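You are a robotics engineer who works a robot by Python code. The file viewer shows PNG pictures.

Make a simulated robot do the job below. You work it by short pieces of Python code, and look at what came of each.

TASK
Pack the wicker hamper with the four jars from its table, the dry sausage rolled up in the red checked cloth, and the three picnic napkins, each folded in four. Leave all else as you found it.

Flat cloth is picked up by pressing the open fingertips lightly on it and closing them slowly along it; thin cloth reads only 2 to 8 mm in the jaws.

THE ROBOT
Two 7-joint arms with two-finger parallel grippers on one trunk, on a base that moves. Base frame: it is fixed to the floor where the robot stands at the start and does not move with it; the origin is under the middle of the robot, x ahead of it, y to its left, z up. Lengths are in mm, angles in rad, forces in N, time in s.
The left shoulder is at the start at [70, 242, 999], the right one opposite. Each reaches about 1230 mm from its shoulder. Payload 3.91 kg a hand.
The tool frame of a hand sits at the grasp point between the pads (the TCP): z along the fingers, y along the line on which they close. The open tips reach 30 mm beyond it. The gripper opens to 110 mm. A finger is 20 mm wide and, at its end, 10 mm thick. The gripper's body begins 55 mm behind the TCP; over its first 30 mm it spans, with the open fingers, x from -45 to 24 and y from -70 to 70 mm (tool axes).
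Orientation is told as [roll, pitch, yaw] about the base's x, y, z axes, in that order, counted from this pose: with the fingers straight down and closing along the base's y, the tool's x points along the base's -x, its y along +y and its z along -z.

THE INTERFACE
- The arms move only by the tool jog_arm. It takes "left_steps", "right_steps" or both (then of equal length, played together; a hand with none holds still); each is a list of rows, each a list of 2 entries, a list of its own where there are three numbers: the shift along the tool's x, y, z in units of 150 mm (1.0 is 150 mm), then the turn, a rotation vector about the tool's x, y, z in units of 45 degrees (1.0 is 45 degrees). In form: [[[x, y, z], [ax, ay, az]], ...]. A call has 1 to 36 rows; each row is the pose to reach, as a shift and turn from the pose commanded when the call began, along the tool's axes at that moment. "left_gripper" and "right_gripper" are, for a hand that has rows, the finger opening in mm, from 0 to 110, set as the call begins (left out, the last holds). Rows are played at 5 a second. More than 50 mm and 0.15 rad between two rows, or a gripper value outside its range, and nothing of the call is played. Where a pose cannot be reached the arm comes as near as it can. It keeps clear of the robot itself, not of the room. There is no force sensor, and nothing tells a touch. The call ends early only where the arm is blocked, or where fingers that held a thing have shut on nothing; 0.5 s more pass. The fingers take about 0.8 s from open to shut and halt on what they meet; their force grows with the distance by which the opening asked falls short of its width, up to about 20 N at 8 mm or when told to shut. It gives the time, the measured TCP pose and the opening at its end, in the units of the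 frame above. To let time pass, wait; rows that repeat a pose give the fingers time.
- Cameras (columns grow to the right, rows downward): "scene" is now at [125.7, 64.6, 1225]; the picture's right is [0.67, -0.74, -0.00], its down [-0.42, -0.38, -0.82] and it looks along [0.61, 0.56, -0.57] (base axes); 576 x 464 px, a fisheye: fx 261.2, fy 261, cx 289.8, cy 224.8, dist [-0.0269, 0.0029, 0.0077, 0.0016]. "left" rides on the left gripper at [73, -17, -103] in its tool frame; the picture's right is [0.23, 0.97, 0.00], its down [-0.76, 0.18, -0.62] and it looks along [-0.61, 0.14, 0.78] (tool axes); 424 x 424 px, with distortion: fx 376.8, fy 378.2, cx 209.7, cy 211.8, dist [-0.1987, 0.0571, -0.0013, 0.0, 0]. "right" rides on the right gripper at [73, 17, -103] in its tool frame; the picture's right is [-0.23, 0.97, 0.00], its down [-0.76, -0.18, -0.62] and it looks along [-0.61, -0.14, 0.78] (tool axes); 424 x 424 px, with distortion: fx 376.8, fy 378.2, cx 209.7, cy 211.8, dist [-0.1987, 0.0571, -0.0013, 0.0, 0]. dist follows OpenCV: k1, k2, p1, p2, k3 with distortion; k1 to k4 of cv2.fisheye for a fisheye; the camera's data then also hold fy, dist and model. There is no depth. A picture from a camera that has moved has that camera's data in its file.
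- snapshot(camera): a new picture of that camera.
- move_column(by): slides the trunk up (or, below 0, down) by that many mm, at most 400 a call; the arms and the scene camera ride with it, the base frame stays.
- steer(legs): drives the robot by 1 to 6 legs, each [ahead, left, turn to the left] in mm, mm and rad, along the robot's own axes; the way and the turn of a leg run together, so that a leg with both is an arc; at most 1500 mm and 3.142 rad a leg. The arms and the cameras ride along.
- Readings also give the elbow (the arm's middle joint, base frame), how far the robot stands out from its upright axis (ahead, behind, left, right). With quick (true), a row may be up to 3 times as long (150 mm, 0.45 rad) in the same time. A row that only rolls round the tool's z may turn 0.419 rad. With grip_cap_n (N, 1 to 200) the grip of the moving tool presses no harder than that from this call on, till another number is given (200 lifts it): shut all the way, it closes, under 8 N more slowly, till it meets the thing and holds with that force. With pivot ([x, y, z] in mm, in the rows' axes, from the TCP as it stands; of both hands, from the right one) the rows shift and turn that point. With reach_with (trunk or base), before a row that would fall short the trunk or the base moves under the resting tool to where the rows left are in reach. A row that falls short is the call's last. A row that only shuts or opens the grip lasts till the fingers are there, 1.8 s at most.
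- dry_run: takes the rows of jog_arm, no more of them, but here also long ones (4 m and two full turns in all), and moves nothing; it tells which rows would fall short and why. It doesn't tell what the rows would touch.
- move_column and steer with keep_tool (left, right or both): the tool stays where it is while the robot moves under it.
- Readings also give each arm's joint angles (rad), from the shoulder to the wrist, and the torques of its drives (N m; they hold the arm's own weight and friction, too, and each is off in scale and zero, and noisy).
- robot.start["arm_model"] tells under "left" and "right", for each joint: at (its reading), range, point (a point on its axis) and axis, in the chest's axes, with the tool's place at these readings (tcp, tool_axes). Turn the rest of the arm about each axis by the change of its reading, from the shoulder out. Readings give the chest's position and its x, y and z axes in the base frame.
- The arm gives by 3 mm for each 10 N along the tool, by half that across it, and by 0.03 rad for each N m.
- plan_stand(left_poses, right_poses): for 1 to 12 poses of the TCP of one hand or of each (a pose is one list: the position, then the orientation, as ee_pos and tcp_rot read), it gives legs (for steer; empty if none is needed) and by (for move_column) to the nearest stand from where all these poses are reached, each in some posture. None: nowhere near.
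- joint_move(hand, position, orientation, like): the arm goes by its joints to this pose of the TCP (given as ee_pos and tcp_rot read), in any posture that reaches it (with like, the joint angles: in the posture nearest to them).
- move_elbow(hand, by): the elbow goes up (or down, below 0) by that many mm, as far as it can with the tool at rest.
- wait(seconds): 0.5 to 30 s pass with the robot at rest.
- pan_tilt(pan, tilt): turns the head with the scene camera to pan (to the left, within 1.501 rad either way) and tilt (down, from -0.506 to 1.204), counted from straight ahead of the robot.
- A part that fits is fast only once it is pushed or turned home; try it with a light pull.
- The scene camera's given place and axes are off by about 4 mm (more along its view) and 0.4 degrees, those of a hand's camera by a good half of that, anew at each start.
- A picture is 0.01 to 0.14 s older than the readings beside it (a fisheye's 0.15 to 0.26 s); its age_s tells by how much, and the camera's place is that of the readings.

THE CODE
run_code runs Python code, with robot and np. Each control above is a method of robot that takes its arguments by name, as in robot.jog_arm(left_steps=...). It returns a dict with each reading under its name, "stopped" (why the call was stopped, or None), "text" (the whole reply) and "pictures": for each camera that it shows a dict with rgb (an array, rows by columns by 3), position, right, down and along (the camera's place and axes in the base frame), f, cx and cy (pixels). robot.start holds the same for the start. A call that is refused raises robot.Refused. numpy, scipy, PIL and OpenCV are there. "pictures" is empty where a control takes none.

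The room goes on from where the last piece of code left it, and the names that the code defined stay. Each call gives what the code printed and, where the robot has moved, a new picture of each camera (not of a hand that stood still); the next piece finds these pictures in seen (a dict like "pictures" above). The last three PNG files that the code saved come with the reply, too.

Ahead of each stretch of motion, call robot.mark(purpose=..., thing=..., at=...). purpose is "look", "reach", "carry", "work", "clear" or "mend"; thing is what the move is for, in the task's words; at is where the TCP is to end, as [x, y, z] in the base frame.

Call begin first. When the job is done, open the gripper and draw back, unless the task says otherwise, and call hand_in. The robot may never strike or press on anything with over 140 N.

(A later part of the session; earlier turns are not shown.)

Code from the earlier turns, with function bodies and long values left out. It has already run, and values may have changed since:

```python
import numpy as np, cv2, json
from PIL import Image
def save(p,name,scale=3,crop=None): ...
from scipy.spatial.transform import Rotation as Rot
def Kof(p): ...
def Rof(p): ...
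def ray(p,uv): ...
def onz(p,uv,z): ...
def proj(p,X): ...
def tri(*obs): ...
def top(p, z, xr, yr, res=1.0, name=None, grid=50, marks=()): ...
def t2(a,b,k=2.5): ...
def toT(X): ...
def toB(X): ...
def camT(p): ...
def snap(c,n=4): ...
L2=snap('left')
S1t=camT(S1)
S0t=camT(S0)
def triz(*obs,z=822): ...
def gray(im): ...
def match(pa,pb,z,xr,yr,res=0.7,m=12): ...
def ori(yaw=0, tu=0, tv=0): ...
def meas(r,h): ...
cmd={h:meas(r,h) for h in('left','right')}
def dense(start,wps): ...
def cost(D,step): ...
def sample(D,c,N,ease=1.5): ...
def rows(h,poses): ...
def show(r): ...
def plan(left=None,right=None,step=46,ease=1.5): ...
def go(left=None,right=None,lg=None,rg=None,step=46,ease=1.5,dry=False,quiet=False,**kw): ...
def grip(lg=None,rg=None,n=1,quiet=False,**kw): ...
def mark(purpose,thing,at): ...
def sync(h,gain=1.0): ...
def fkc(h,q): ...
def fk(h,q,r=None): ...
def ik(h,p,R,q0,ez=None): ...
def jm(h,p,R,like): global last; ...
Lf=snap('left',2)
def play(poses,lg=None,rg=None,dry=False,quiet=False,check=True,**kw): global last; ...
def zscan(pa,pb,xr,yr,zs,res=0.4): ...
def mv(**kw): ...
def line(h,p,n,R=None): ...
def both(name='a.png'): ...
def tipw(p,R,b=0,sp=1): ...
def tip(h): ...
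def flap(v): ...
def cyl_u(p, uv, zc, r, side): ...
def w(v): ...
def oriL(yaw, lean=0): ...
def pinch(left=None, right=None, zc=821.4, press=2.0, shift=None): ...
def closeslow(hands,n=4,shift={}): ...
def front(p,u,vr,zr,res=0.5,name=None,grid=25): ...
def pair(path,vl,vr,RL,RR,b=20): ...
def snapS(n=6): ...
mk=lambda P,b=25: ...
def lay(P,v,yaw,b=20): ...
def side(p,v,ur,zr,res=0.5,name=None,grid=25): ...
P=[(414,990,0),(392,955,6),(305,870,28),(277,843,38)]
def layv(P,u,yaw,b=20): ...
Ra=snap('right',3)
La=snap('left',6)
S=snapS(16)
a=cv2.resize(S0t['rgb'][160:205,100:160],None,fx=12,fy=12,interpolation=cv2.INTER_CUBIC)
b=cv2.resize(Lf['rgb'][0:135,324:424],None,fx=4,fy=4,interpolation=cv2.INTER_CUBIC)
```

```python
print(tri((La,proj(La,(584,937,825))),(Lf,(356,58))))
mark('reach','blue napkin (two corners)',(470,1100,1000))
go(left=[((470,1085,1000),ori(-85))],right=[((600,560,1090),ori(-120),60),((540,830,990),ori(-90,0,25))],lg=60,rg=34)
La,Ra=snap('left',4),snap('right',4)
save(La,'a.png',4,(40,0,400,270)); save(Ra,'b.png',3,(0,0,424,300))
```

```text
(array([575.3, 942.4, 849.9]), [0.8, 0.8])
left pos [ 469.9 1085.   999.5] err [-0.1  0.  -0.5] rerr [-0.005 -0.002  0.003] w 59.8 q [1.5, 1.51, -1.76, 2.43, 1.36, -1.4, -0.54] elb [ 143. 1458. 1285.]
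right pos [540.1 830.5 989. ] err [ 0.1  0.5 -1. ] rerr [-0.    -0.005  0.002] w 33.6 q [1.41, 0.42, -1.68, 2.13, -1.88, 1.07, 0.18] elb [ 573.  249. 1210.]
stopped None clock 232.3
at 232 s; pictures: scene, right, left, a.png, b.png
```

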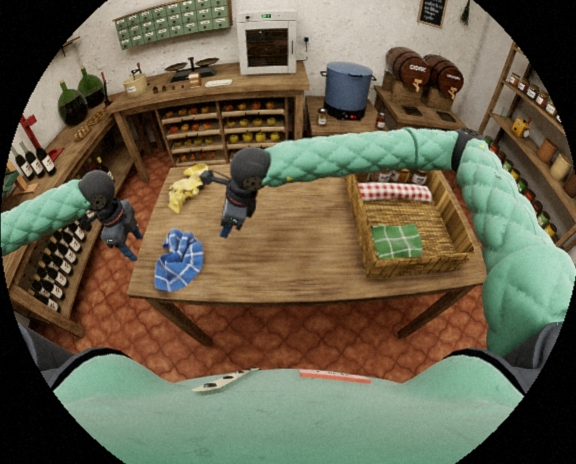

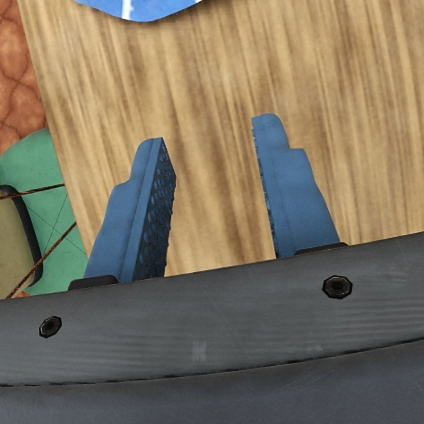

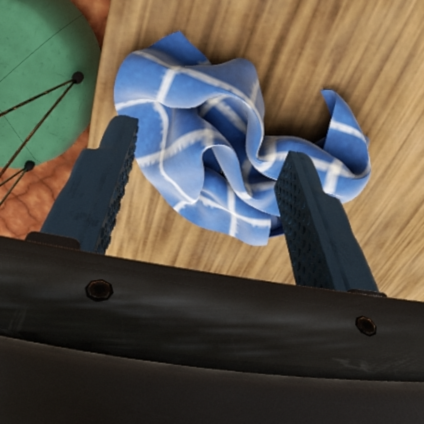

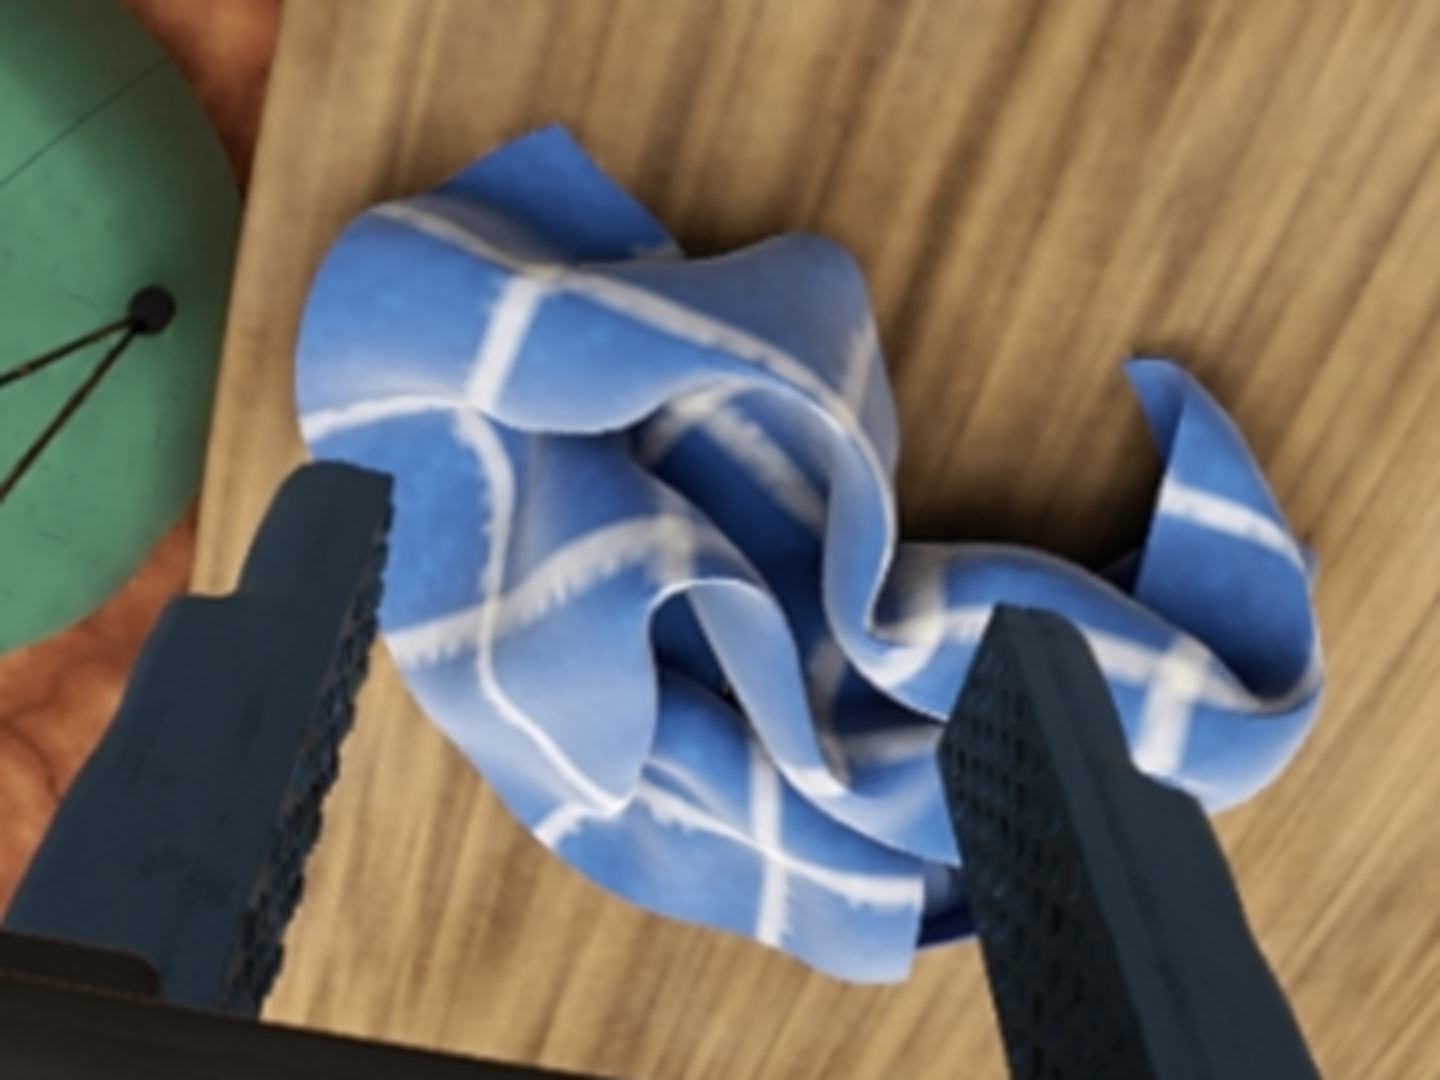

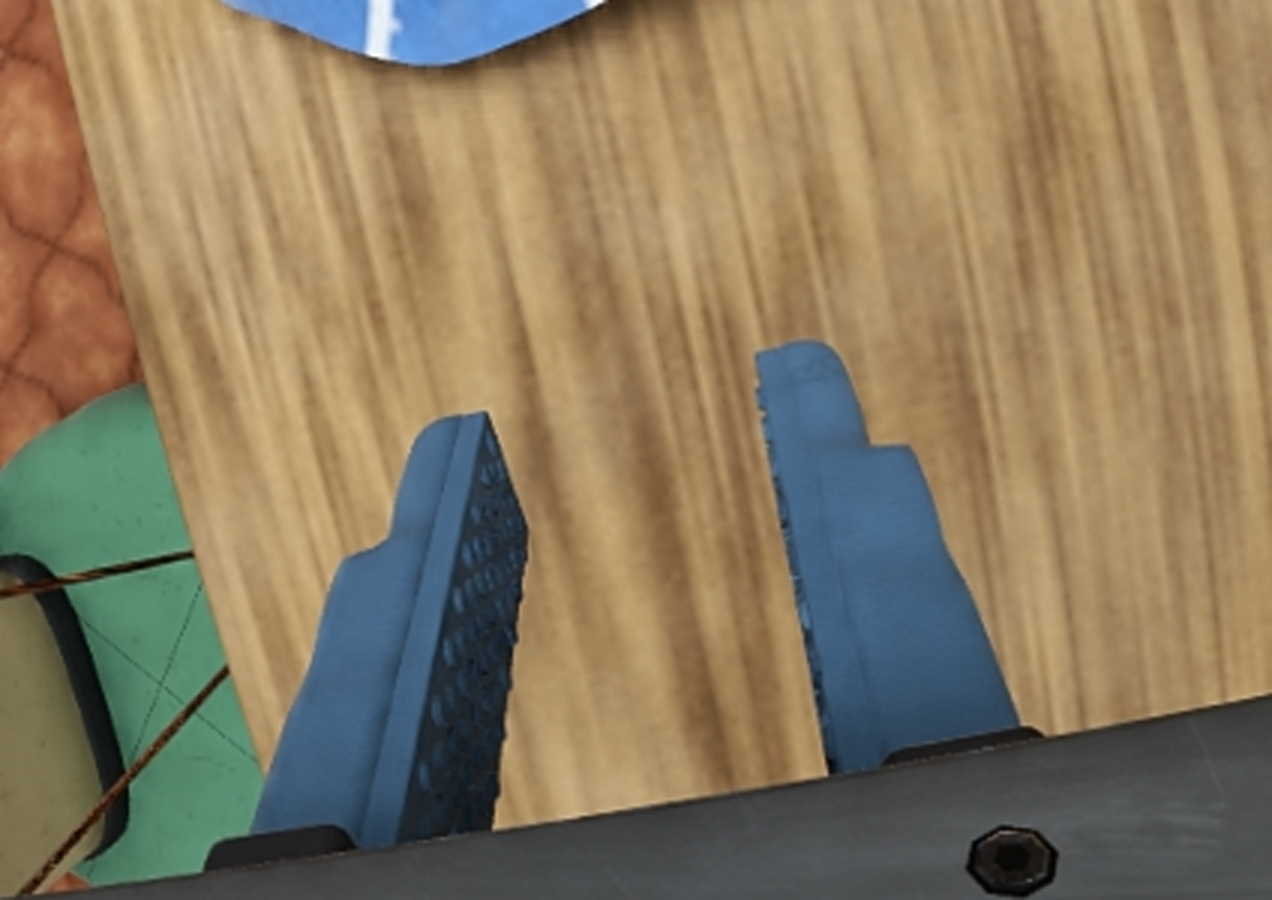

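```python
Lb0=La; Sb=snapS(10)
px=lambda x,y:(40+(x+.5)/4-.5,(y+.5)/4-.5)
for n,p_ in(('Q',(560,125)),('Qside',(685,255)),('Qtop',(440,190)),('l5',(380,210))):
    print(n,[onz(La,px(*p_),z).round(0).tolist() for z in(821.5,835,850)])
print('P',tri((La,px(910,980)),(Lf,(356,58))))
print('l5xl1',tri((La,px(540,275)),(Sb,proj(Sb,(461,1093,825)))))
print('l4 edge',tri((La,px(305,440)),(Sb,proj(Sb,(412,1030,825)))))
print('l1 edge',tri((La,px(770,945)),(Lf,(361.5,7))))
print('l1xl1',tri((La,px(775,855)),(Lf,(413,9))))
print('side l1',tri((La,px(922,890)),(Lf,(406,59))))
print(La['position'])
top(La,822,(400,660),(900,1160),0.3,'a.png',10);
```

```text
Q [[445.0, 1092.0, 822.0], [445.0, 1095.0, 835.0], [445.0, 1098.0, 850.0]]
Qside [[474.0, 1076.0, 822.0], [473.0, 1080.0, 835.0], [471.0, 1084.0, 850.0]]
Qtop [[428.0, 1074.0, 822.0], [429.0, 1078.0, 835.0], [430.0, 1082.0, 850.0]]
l5 [[418.0, 1067.0, 822.0], [419.0, 1071.0, 835.0], [421.0, 1076.0, 850.0]]
P (array([574.8, 942.5, 849.2]), [1.4, 1.4])
l5xl1 (array([ 448.1, 1074.9,  853.6]), [1.1, 1.1])
l4 edge (array([ 411.8, 1024.8,  832.7]), [3.1, 3.1])
l1 edge (array([542.9, 935.8, 840.8]), [1.5, 1.5])
l1xl1 (array([532.4, 967.2, 848.2]), [1.8, 1.8])
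side l1 (array([563.3, 973.7, 856. ]), [1.7, 1.7])
[ 446.65649963 1156.19451276 1101.2       ]
at 232 s; pictures: a.png
```

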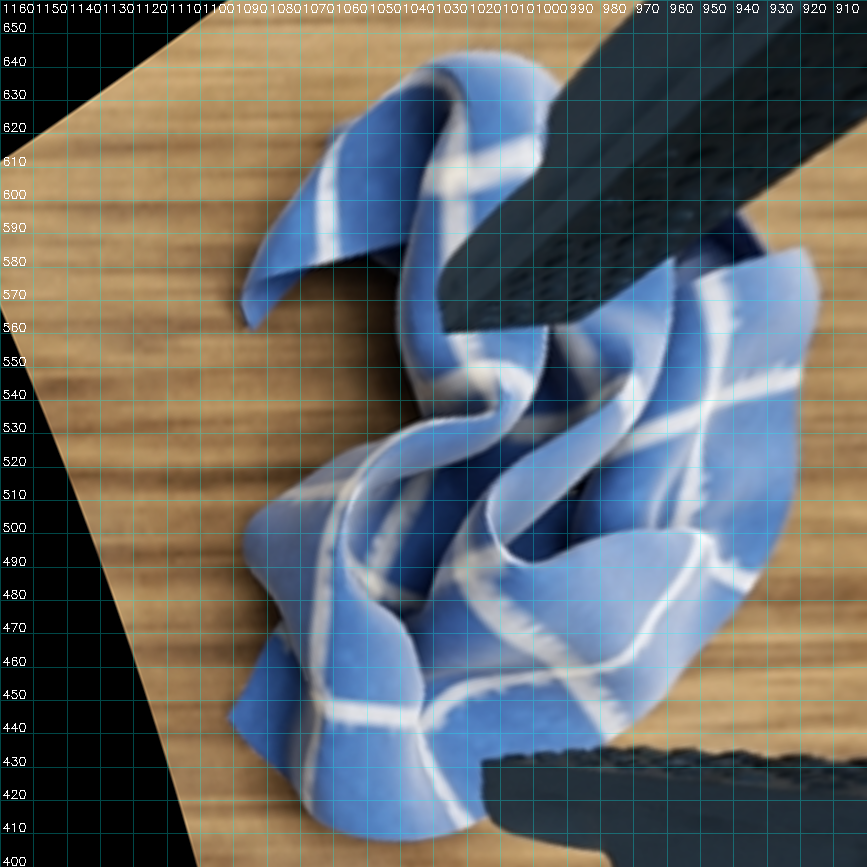

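```python
def oriT(yaw,tilt): return Rot.from_euler('z',yaw,degrees=True).as_matrix()@ori(0,0,tilt)
RP=oriT(11,56)
mark('reach','blue napkin (free corner)',(564,930,863))
W=[tipw((565,880,930),oriT(-20,48),30),tipw((566,915,856),RP)]
go(right=W+[tipw((559,954,846),RP),tipw((559,930,880),RP),tipw((470,790,880),oriT(-80,20))],dry=True)
go(right=W,rg=30)
Ra=snap('right',3); La=snap('left',3); save(Ra,'b.png',3,(0,0,424,300)); save(La,'a.png',3,(0,0,424,300))
```

```text
29 every row is in reach
left pos [ 469.2 1085.3  999.6] err [-0.8  0.3 -0.4] rerr [-0.005 -0.002  0.003] w 59.8 q [1.49, 1.51, -1.76, 2.43, 1.35, -1.39, -0.53] elb [ 143. 1458. 1288.]
right pos [570.9 891.3 872.1] err [ 0.2  0.7 -0.7] rerr [-0.005 -0.001 -0.001] w 30.4 q [1.61, 0.22, -2.27, 1.87, -2.36, -0.09, -1.01] elb [ 606.  344. 1299.]
stopped None clock 236.5
at 237 s; pictures: scene, right, b.png, a.png
```

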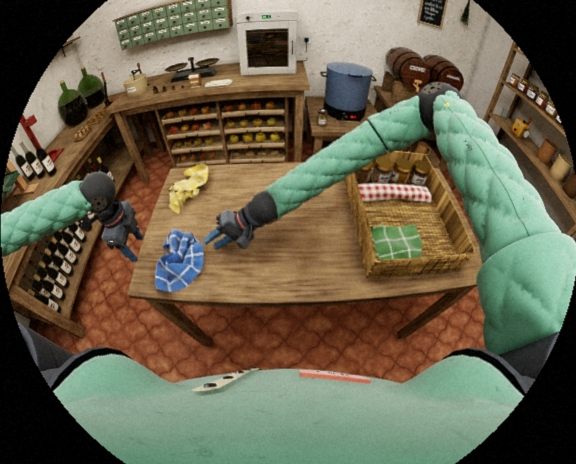

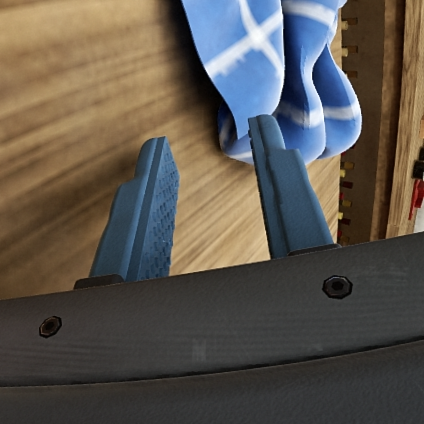

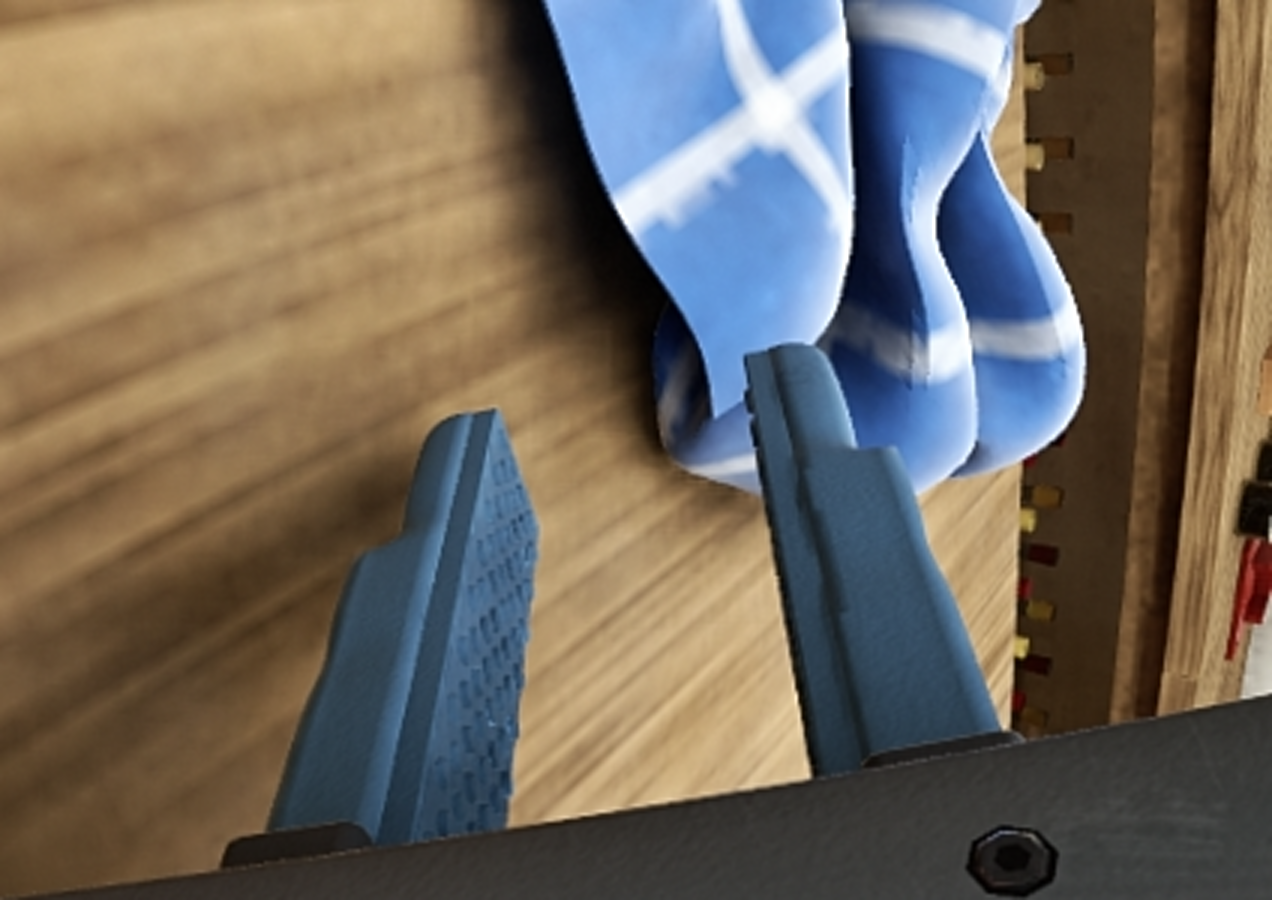

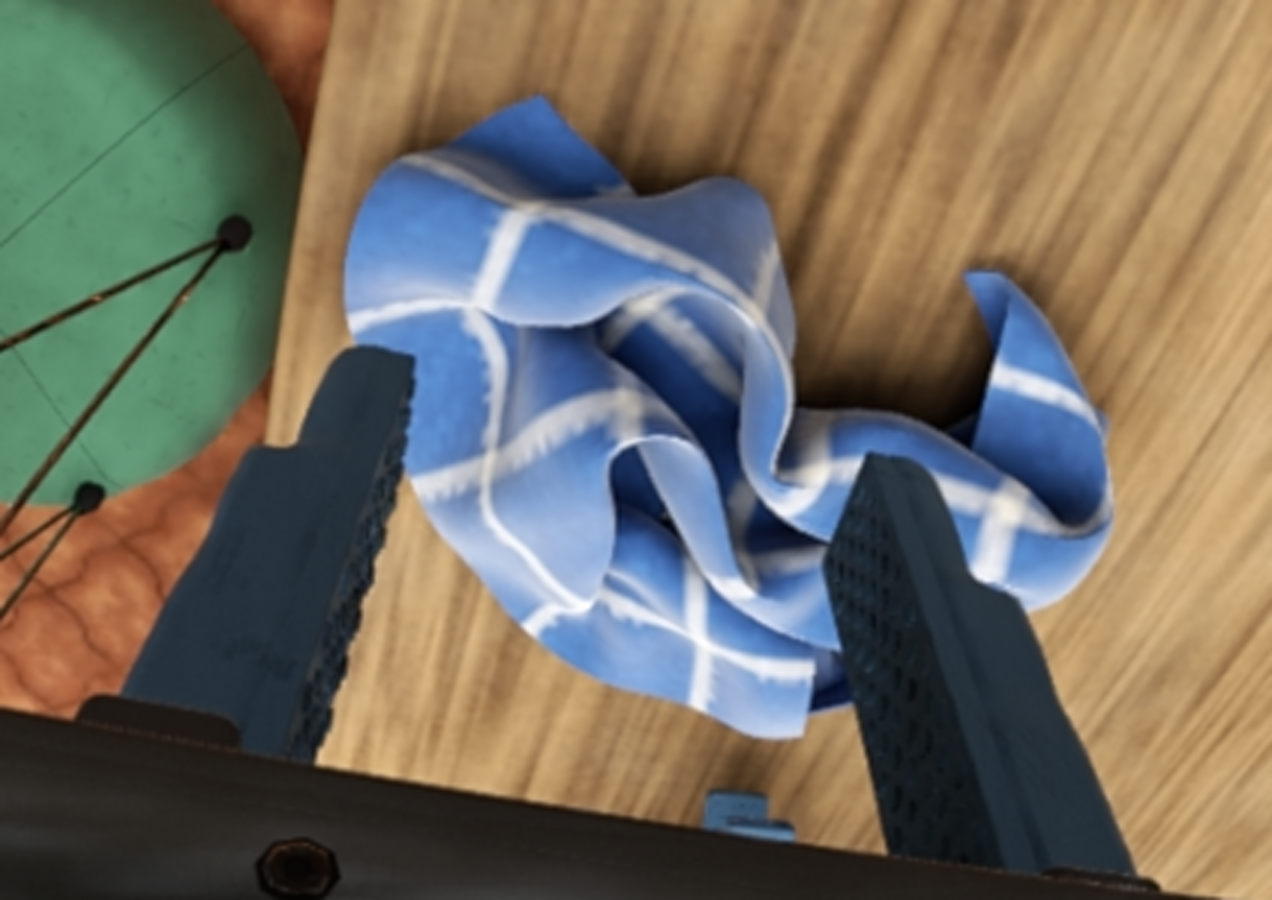

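```python
p3=lambda x,y,k=3:((x+.5)/k-.5,(y+.5)/k-.5)
print('P',tri((Ra,p3(713,416)),(La,p3(803,738))))
print('l1 edge',tri((Ra,p3(622,215)),(La,p3(698,708))))
print('x',tri((Ra,p3(770,105)),(La,p3(700,640))))
print('bulge',onz(Ra,p3(660,440),826),onz(Ra,p3(656,340),826))
```

```text
P (array([572.2, 942.8, 850.3]), [0.5, 0.5])
l1 edge (array([540. , 937. , 841.6]), [0.4, 0.4])
x (array([528.4, 968.6, 849.5]), [0.4, 0.4])
bulge [584.88413403 960.46846585 826.        ] [566.67061659 962.68518291 826.        ]
at 237 s; pictures: none, as the robot has not moved
```

```python
mark('work','blue napkin (grip the free corner)',(561,931,864))
go(right=[tipw((561,926,846.5),RP,5),tipw((556,955,846.5),RP)],step=14)
Ra=snap('right',2); save(Ra,'b.png',3,(0,0,424,300))
r=grip(rg=0,grip_cap_n=200)
Ra=snap('right',2); save(Ra,'a.png',3,(0,0,424,300))
```

```text
left pos [ 469.4 1085.2  999.6] err [-0.6  0.2 -0.4] rerr [-0.005 -0.002  0.003] w 59.8 q [1.49, 1.51, -1.76, 2.43, 1.35, -1.4, -0.53] elb [ 143. 1458. 1288.]
right pos [560.5 930.6 862.1] err [-0.2  0.1 -1.2] rerr [-0.005 -0.001 -0.001] w 30.4 q [1.57, 0.17, -2.23, 1.83, -2.35, -0.04, -1.02] elb [ 609.  373. 1276.]
stopped None clock 238.0
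left pos [ 469.2 1085.4  999.6] err [-0.8  0.4 -0.4] rerr [-0.005 -0.002  0.003] w 59.8 q [1.49, 1.51, -1.76, 2.43, 1.35, -1.39, -0.53] elb [ 143. 1458. 1288.]
right pos [561.4 930.1 862.9] err [ 0.7 -0.5 -0.4] rerr [-0.006  0.001 -0.001] w 2.1 q [1.57, 0.17, -2.23, 1.83, -2.35, -0.04, -1.02] elb [ 610.  374. 1278.]
stopped None clock 239.5
at 239 s; pictures: scene, right, b.png, a.png
```

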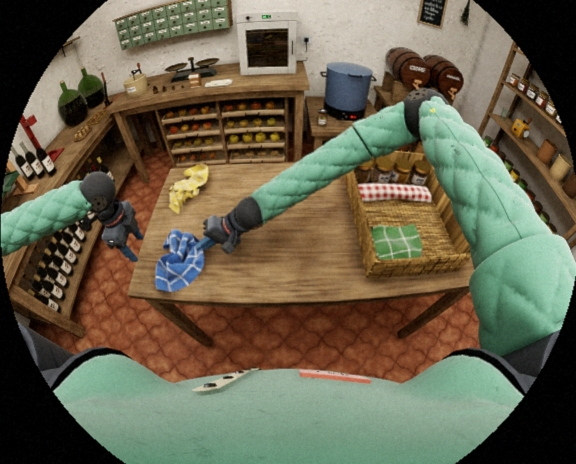

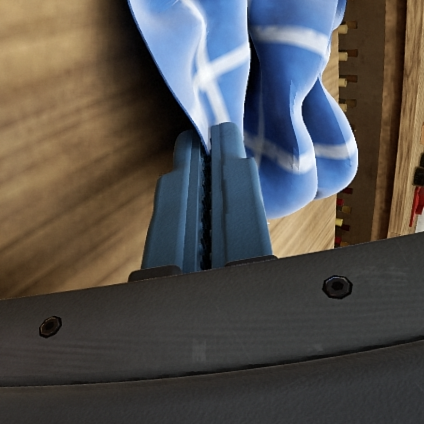

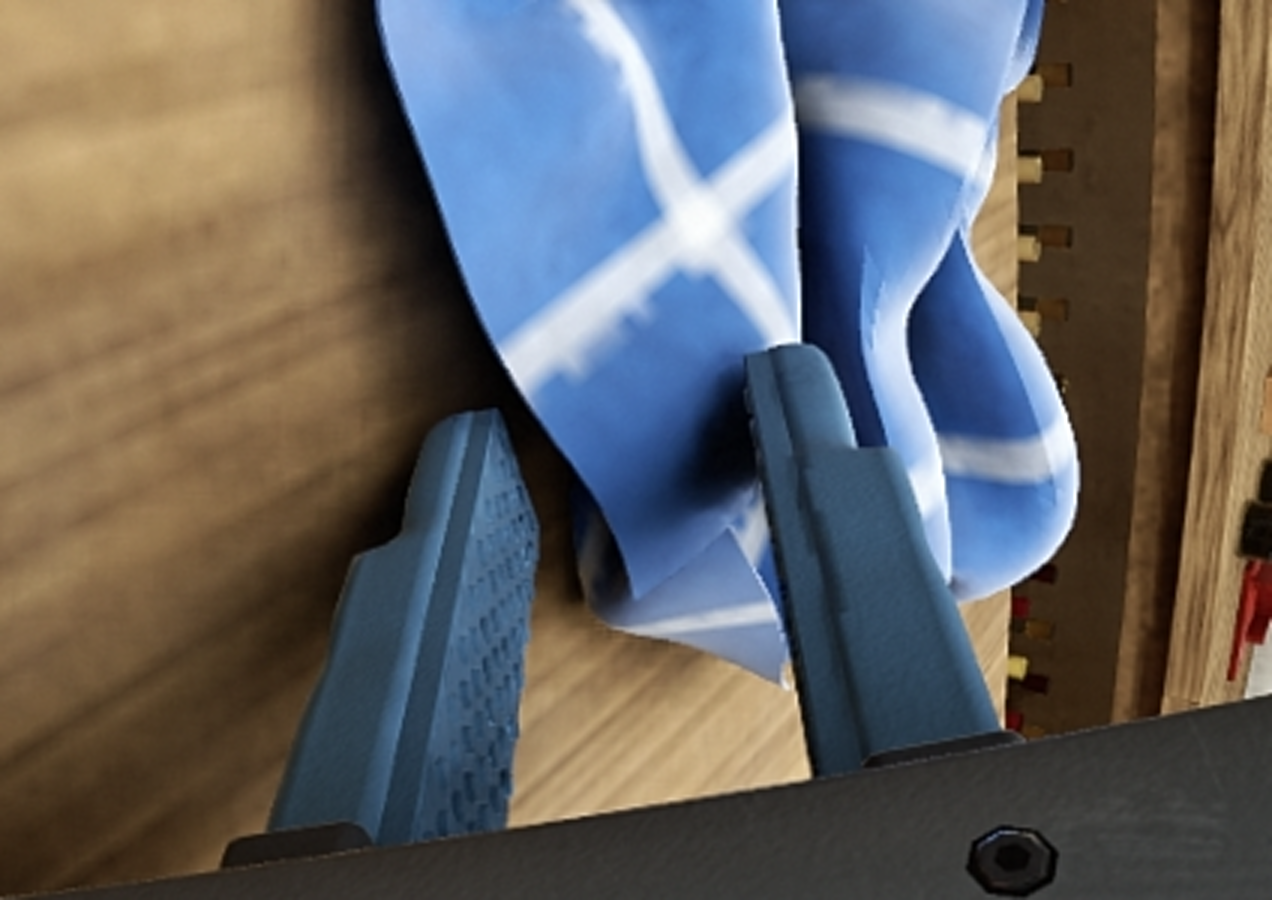

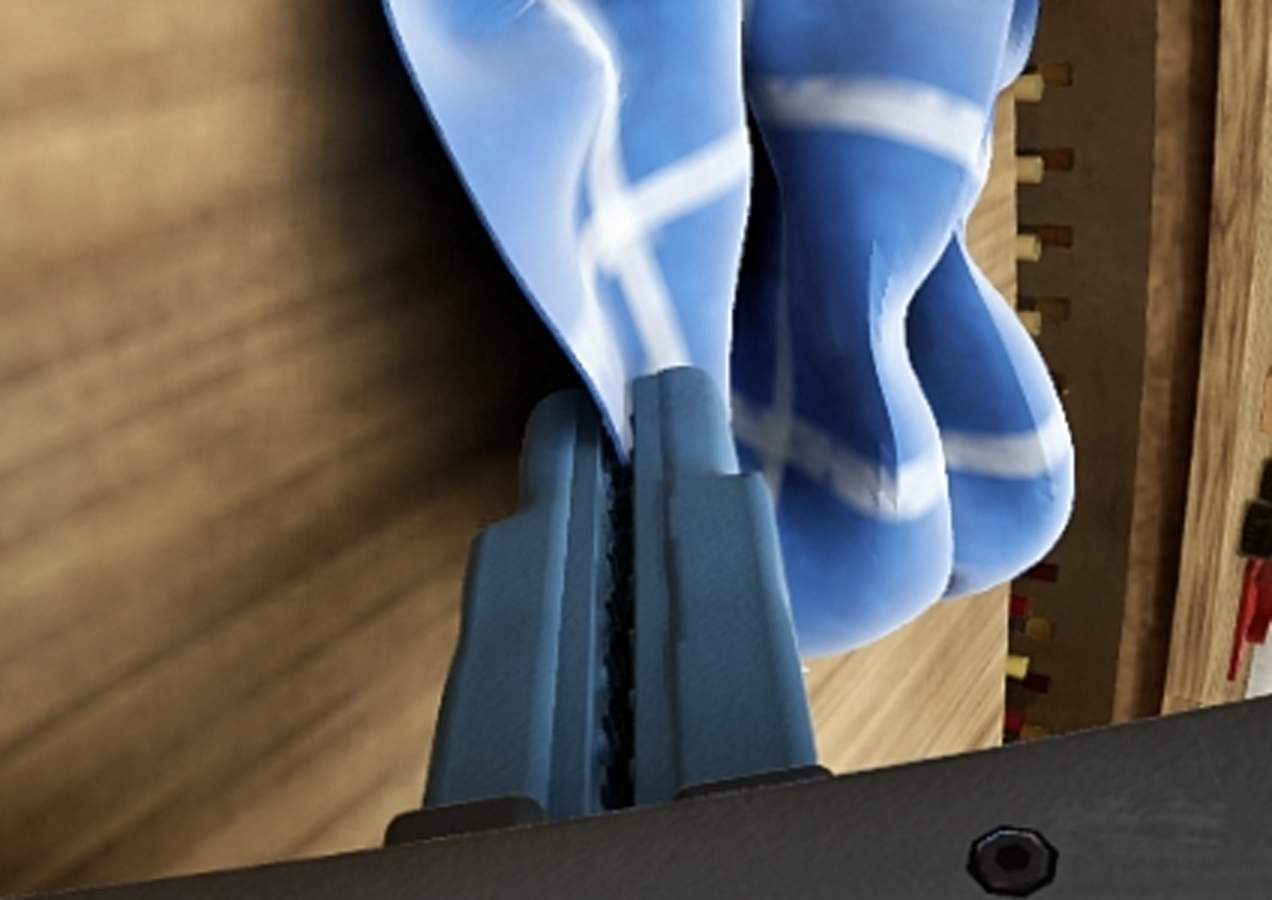

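```python
mark('work','blue napkin (pull the edge straight)',(455,782,895))
go(right=[tipw((548,925,875),oriT(0,45),20),tipw((505,850,885),oriT(-45,32),30),tipw((470,782,868),oriT(-88,22))],step=26)
La=snap('left',3); save(La,'a.png',3,(0,0,424,300))
S=snapS(8);top(S,822,(380,700),(740,1160),0.35,'c.png',25);
```

```text
left pos [ 469.3 1085.4  999.6] err [-0.7  0.4 -0.4] rerr [-0.005 -0.002  0.003] w 59.8 q [1.5, 1.51, -1.76, 2.43, 1.36, -1.4, -0.54] elb [ 143. 1458. 1287.]
right pos [458.9 780.7 895.1] err [ 0.1 -0.9 -0.7] rerr [-0.002 -0.     0.002] w 2.1 q [1.19, 0.3, -1.78, 2.26, -2.42, 1.71, 0.36] elb [ 557.  306. 1095.]
stopped None clock 242.9
at 243 s; pictures: scene, right, a.png, c.png
```

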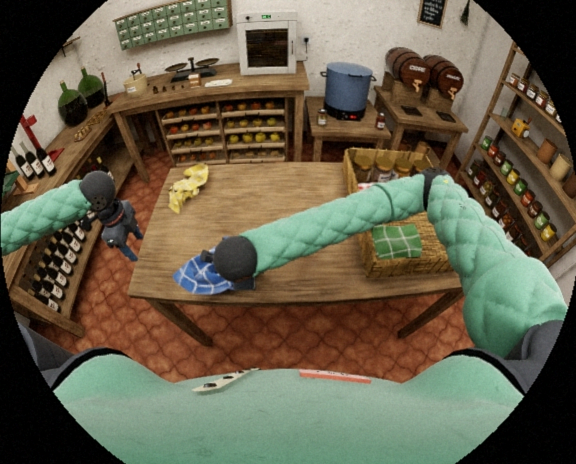

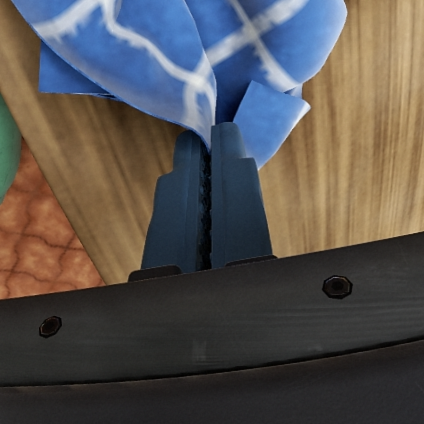

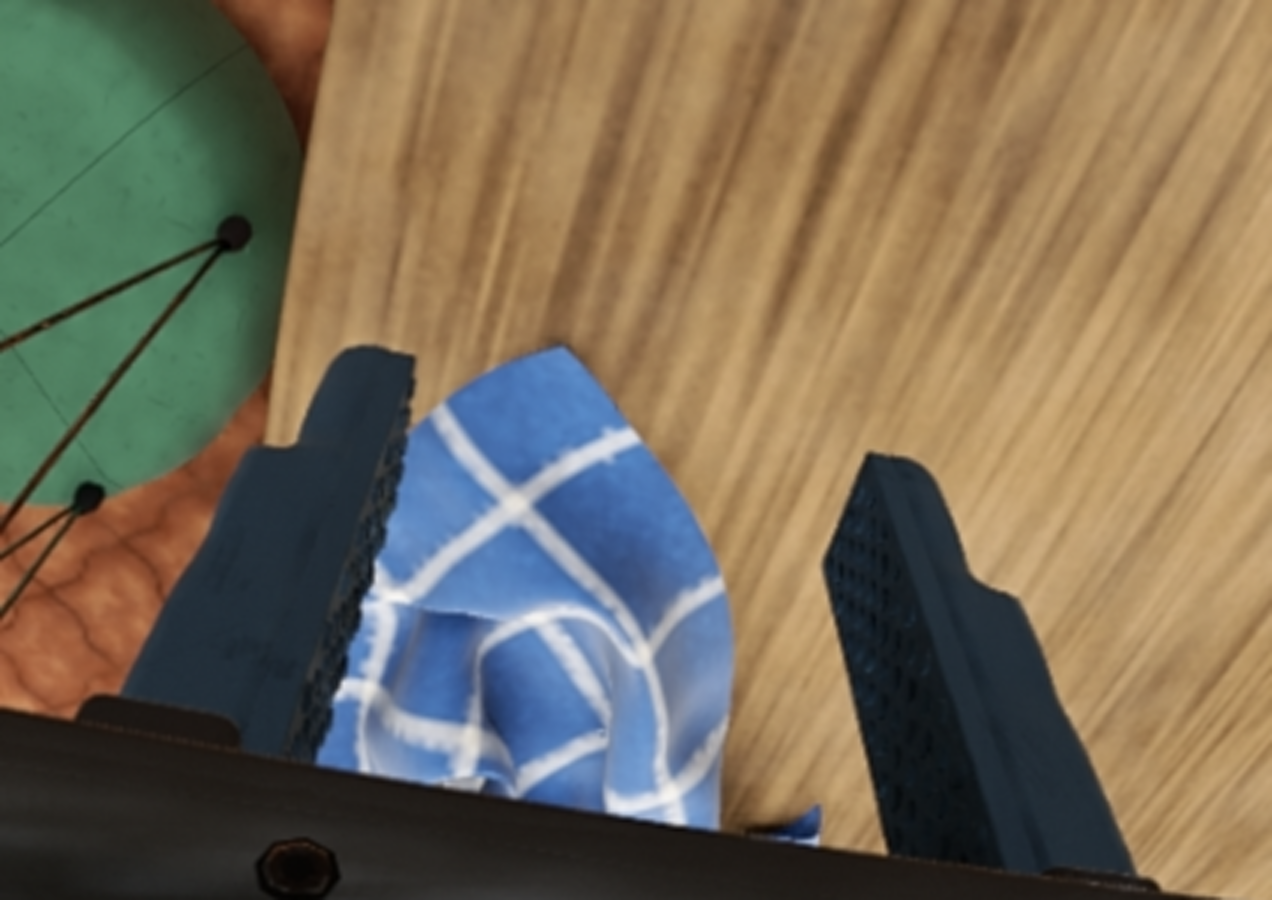

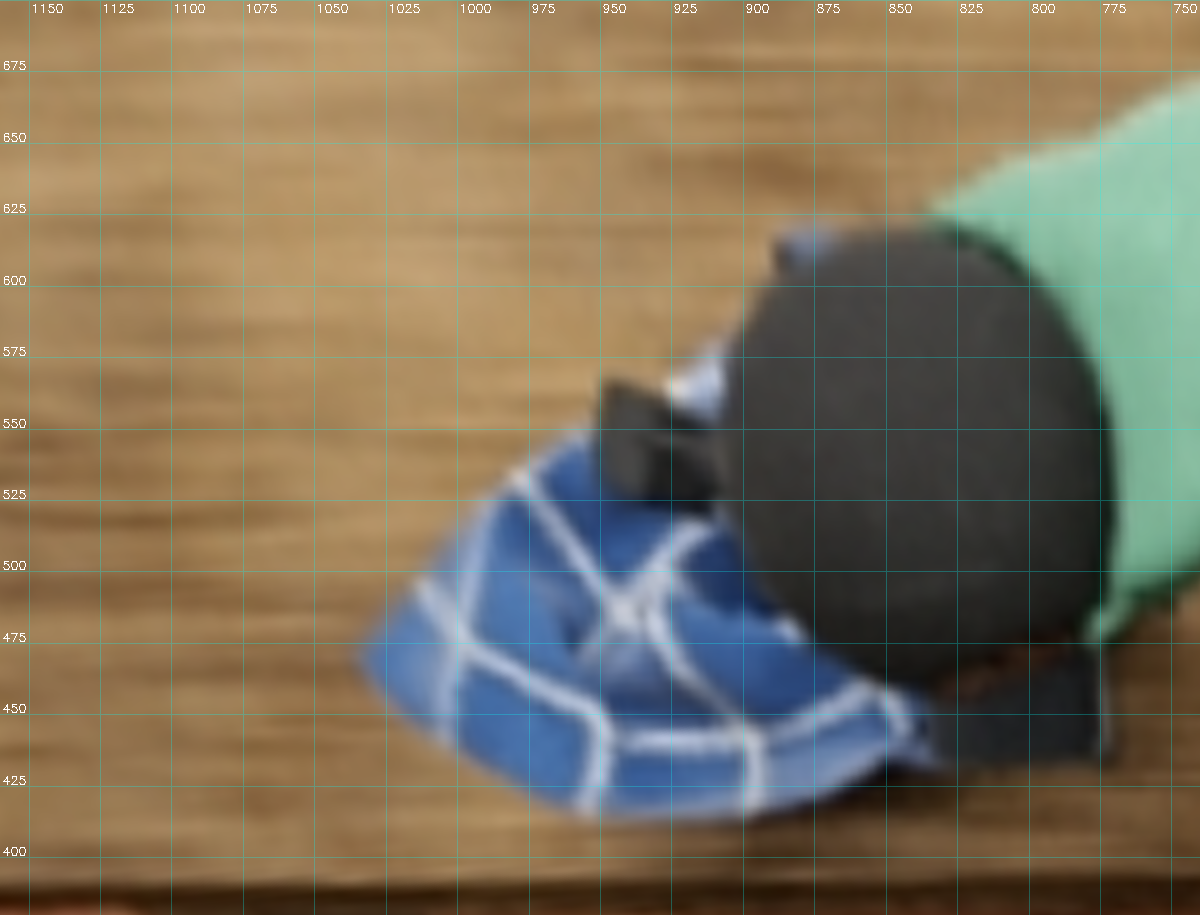

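```python
print('Q',tri((La,p3(565,345)),(S,proj(S,(470,1037,822)))),onz(La,p3(565,345),821.5))
print('top l5',tri((La,p3(438,405)),(S,proj(S,(439,1005,822)))),onz(La,p3(438,405),821.5))
print('side l1',tri((La,p3(640,435)),(S,proj(S,(498,1015,822)))),onz(La,p3(640,435),821.5))
print('x',tri((La,p3(515,502)),(S,proj(S,(474,999,822)))))
top(La,822,(380,580),(900,1100),0.25,'a.png',10);
```

```text
Q (array([ 468.1, 1034. ,  827.2]), [0.6, 0.6]) [ 469.03100833 1031.18381052  821.5       ]
top l5 (array([ 439.7, 1004.4,  822.5]), [0.9, 0.9]) [ 440.54399182 1003.3678748   821.5       ]
side l1 (array([ 496.2, 1013.4,  825.2]), [0.2, 0.2]) [ 496.65749904 1011.57410061  821.5       ]
x (array([466.7, 990.8, 838.7]), [1.0, 1.0])
at 243 s; pictures: a.png
```

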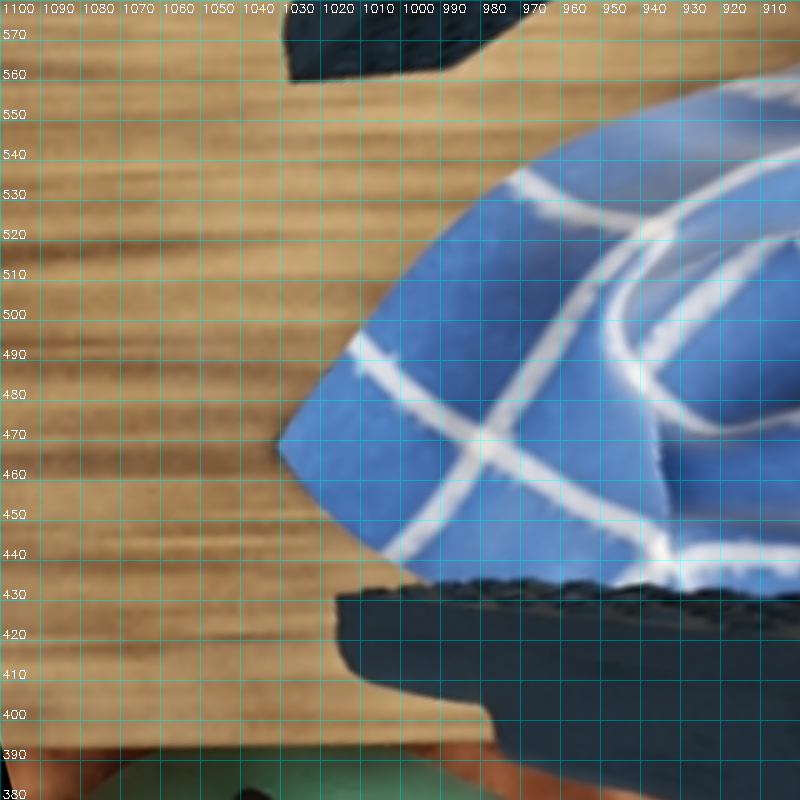

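```python
def closeslow(hands,n=4,shift={},cap=7):
    g={('lg' if h=='left' else 'rg'):0 for h in hands}
    play({h:line(h,cmd[h][0]+np.array(shift.get(h,(0,0,0)),float),n) for h in hands},**g,grip_cap_n=cap,quiet=True,check=False)
    return grip(**g,grip_cap_n=200)
mark('reach','blue napkin (left corner)',(471,1006,851))
RQ=ori(-175.5)
W=pinch(left=((471,1005.5),RQ))
go(left=[tipw((471,1006,870),RQ,15)]+W['left'],lg=32)
La=snap('left',2); save(La,'b.png',3,(0,0,424,300))
mark('work','blue napkin (pinch the left corner)',(471,1006,851))
r=closeslow(['left'],n=4,cap=9)
La=snap('left',2); save(La,'a.png',3,(0,0,424,300))
```

```text
left pos [ 470.2 1005.1  851.1] err [-0.8 -0.4  1.7] rerr [0.002 0.002 0.   ] w 31.9 q [1.35, 1.25, -1.96, 2.35, 1.06, -1.21, -1.85] elb [ 271. 1421. 1240.]
right pos [458.6 780.7 895.4] err [-0.2 -0.9 -0.4] rerr [-0.002 -0.     0.004] w 2.1 q [1.19, 0.3, -1.78, 2.26, -2.42, 1.71, 0.36] elb [ 557.  307. 1095.]
stopped None clock 246.4
left pos [ 470.5 1004.9  851.1] err [-0.5 -0.6  1.7] rerr [ 0.002  0.002 -0.001] w 2.1 q [1.35, 1.25, -1.96, 2.35, 1.06, -1.21, -1.85] elb [ 271. 1421. 1239.]
right pos [458.9 780.9 895.3] err [ 0.2 -0.7 -0.5] rerr [-0.002 -0.     0.004] w 2.1 q [1.19, 0.3, -1.78, 2.26, -2.42, 1.71, 0.36] elb [ 557.  307. 1095.]
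stopped None clock 249.3
at 249 s; pictures: scene, left, b.png, a.png
```

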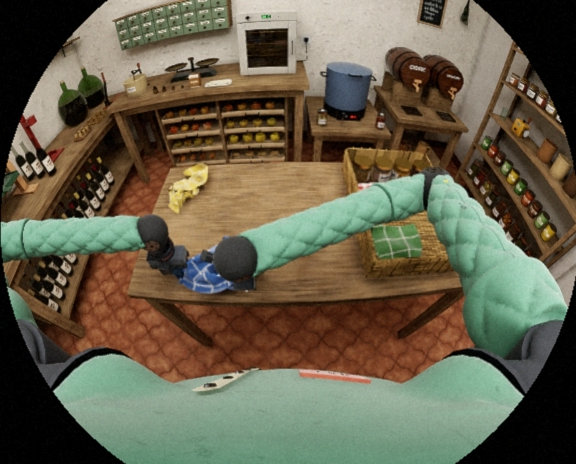

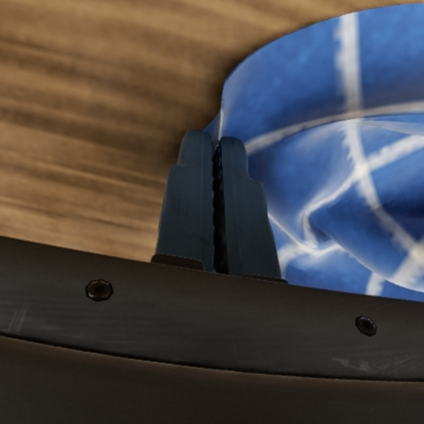

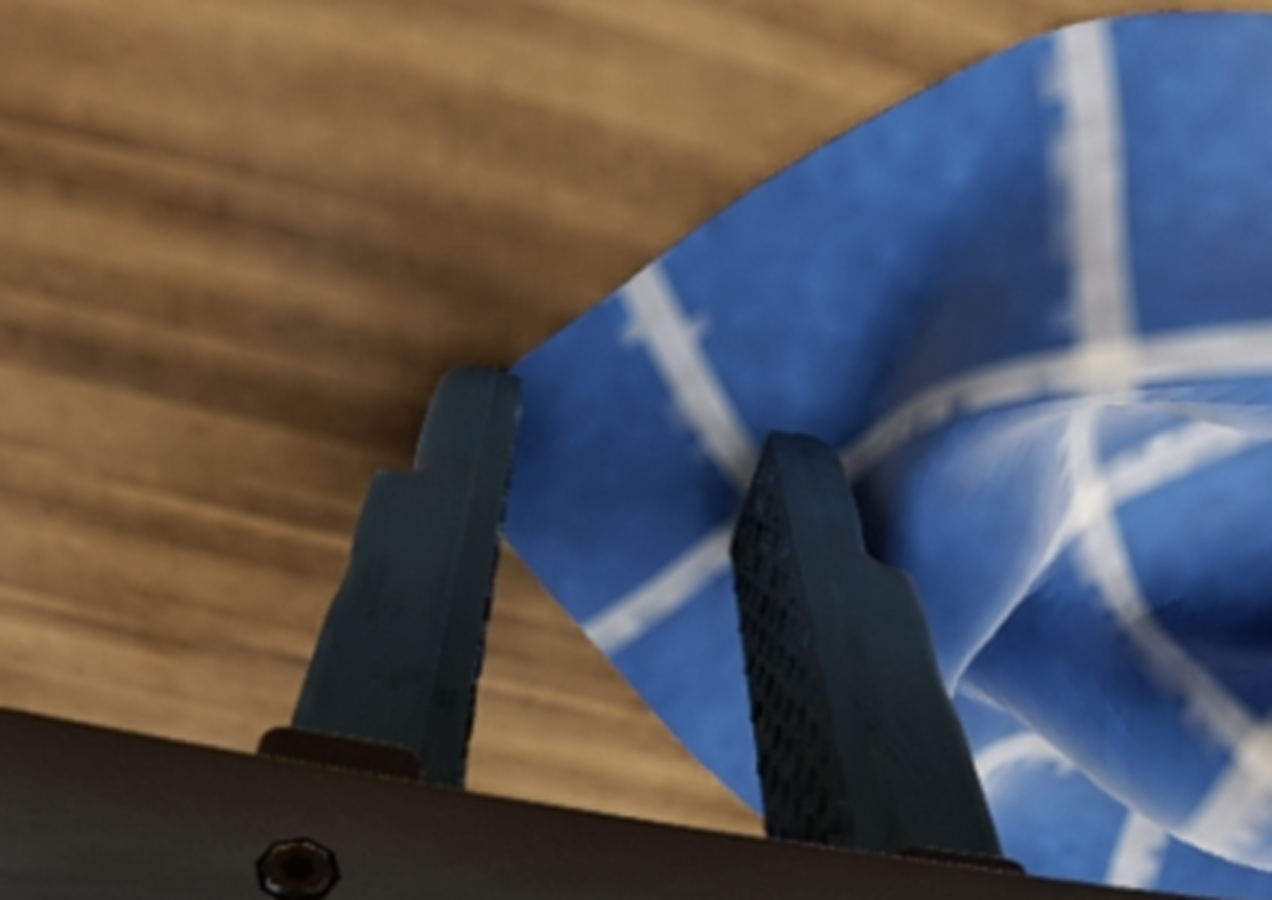

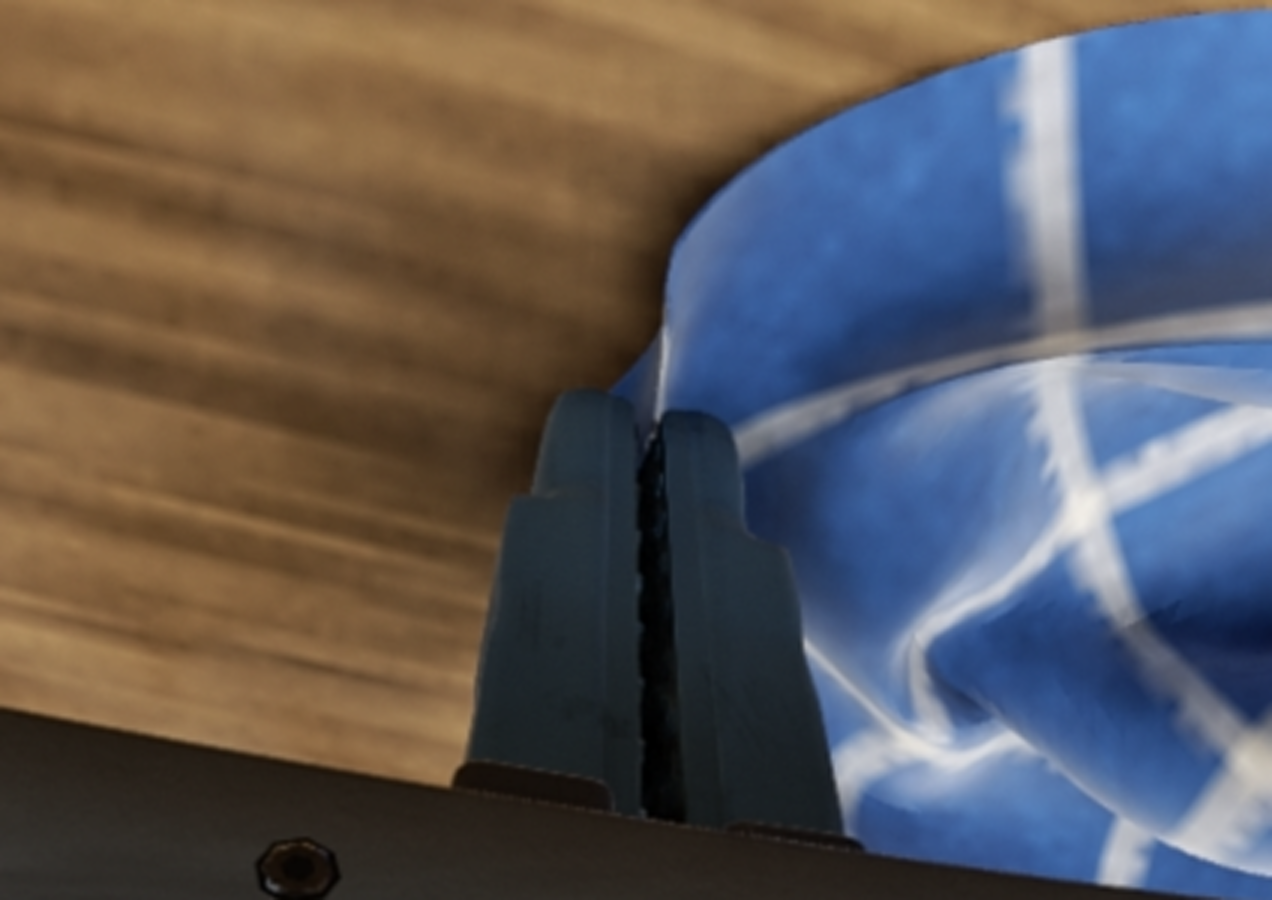

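```python
mark('work','blue napkin (lift and spread)',(500,581,1185))
go(left=[tipw((478,998,900),ori(-165),30,0.7),tipw((495,935,1080),ori(-140),60),tipw((500,843,1155),ori(-130))],
   right=[tipw((478,755,925),oriT(-90,12),30,0.7),tipw((495,678,1085),ori(-90),60),tipw((500,581,1155),ori(-90))],step=36)
La,Ra=both()
S=snapS();front(S,500,(510,900),(800,1220),0.4,'b.png');
```

```text
left pos [ 500.3  843.4 1184.8] err [ 0.3  0.4 -0.2] rerr [-0.004 -0.     0.002] w 2.1 q [1.78, 0.95, -1.58, 2.44, 1.76, -1.58, -0.78] elb [ 412. 1338. 1367.]
right pos [ 499.7  580.9 1185.1] err [-0.3 -0.1  0.1] rerr [-0.007  0.002 -0.001] w 2.1 q [1.51, 0.75, -1.3, 2.4, -1.44, 1.76, 0.08] elb [ 488.   90. 1282.]
stopped None clock 252.5
at 253 s; pictures: scene, right, left, a.png, b.png
```

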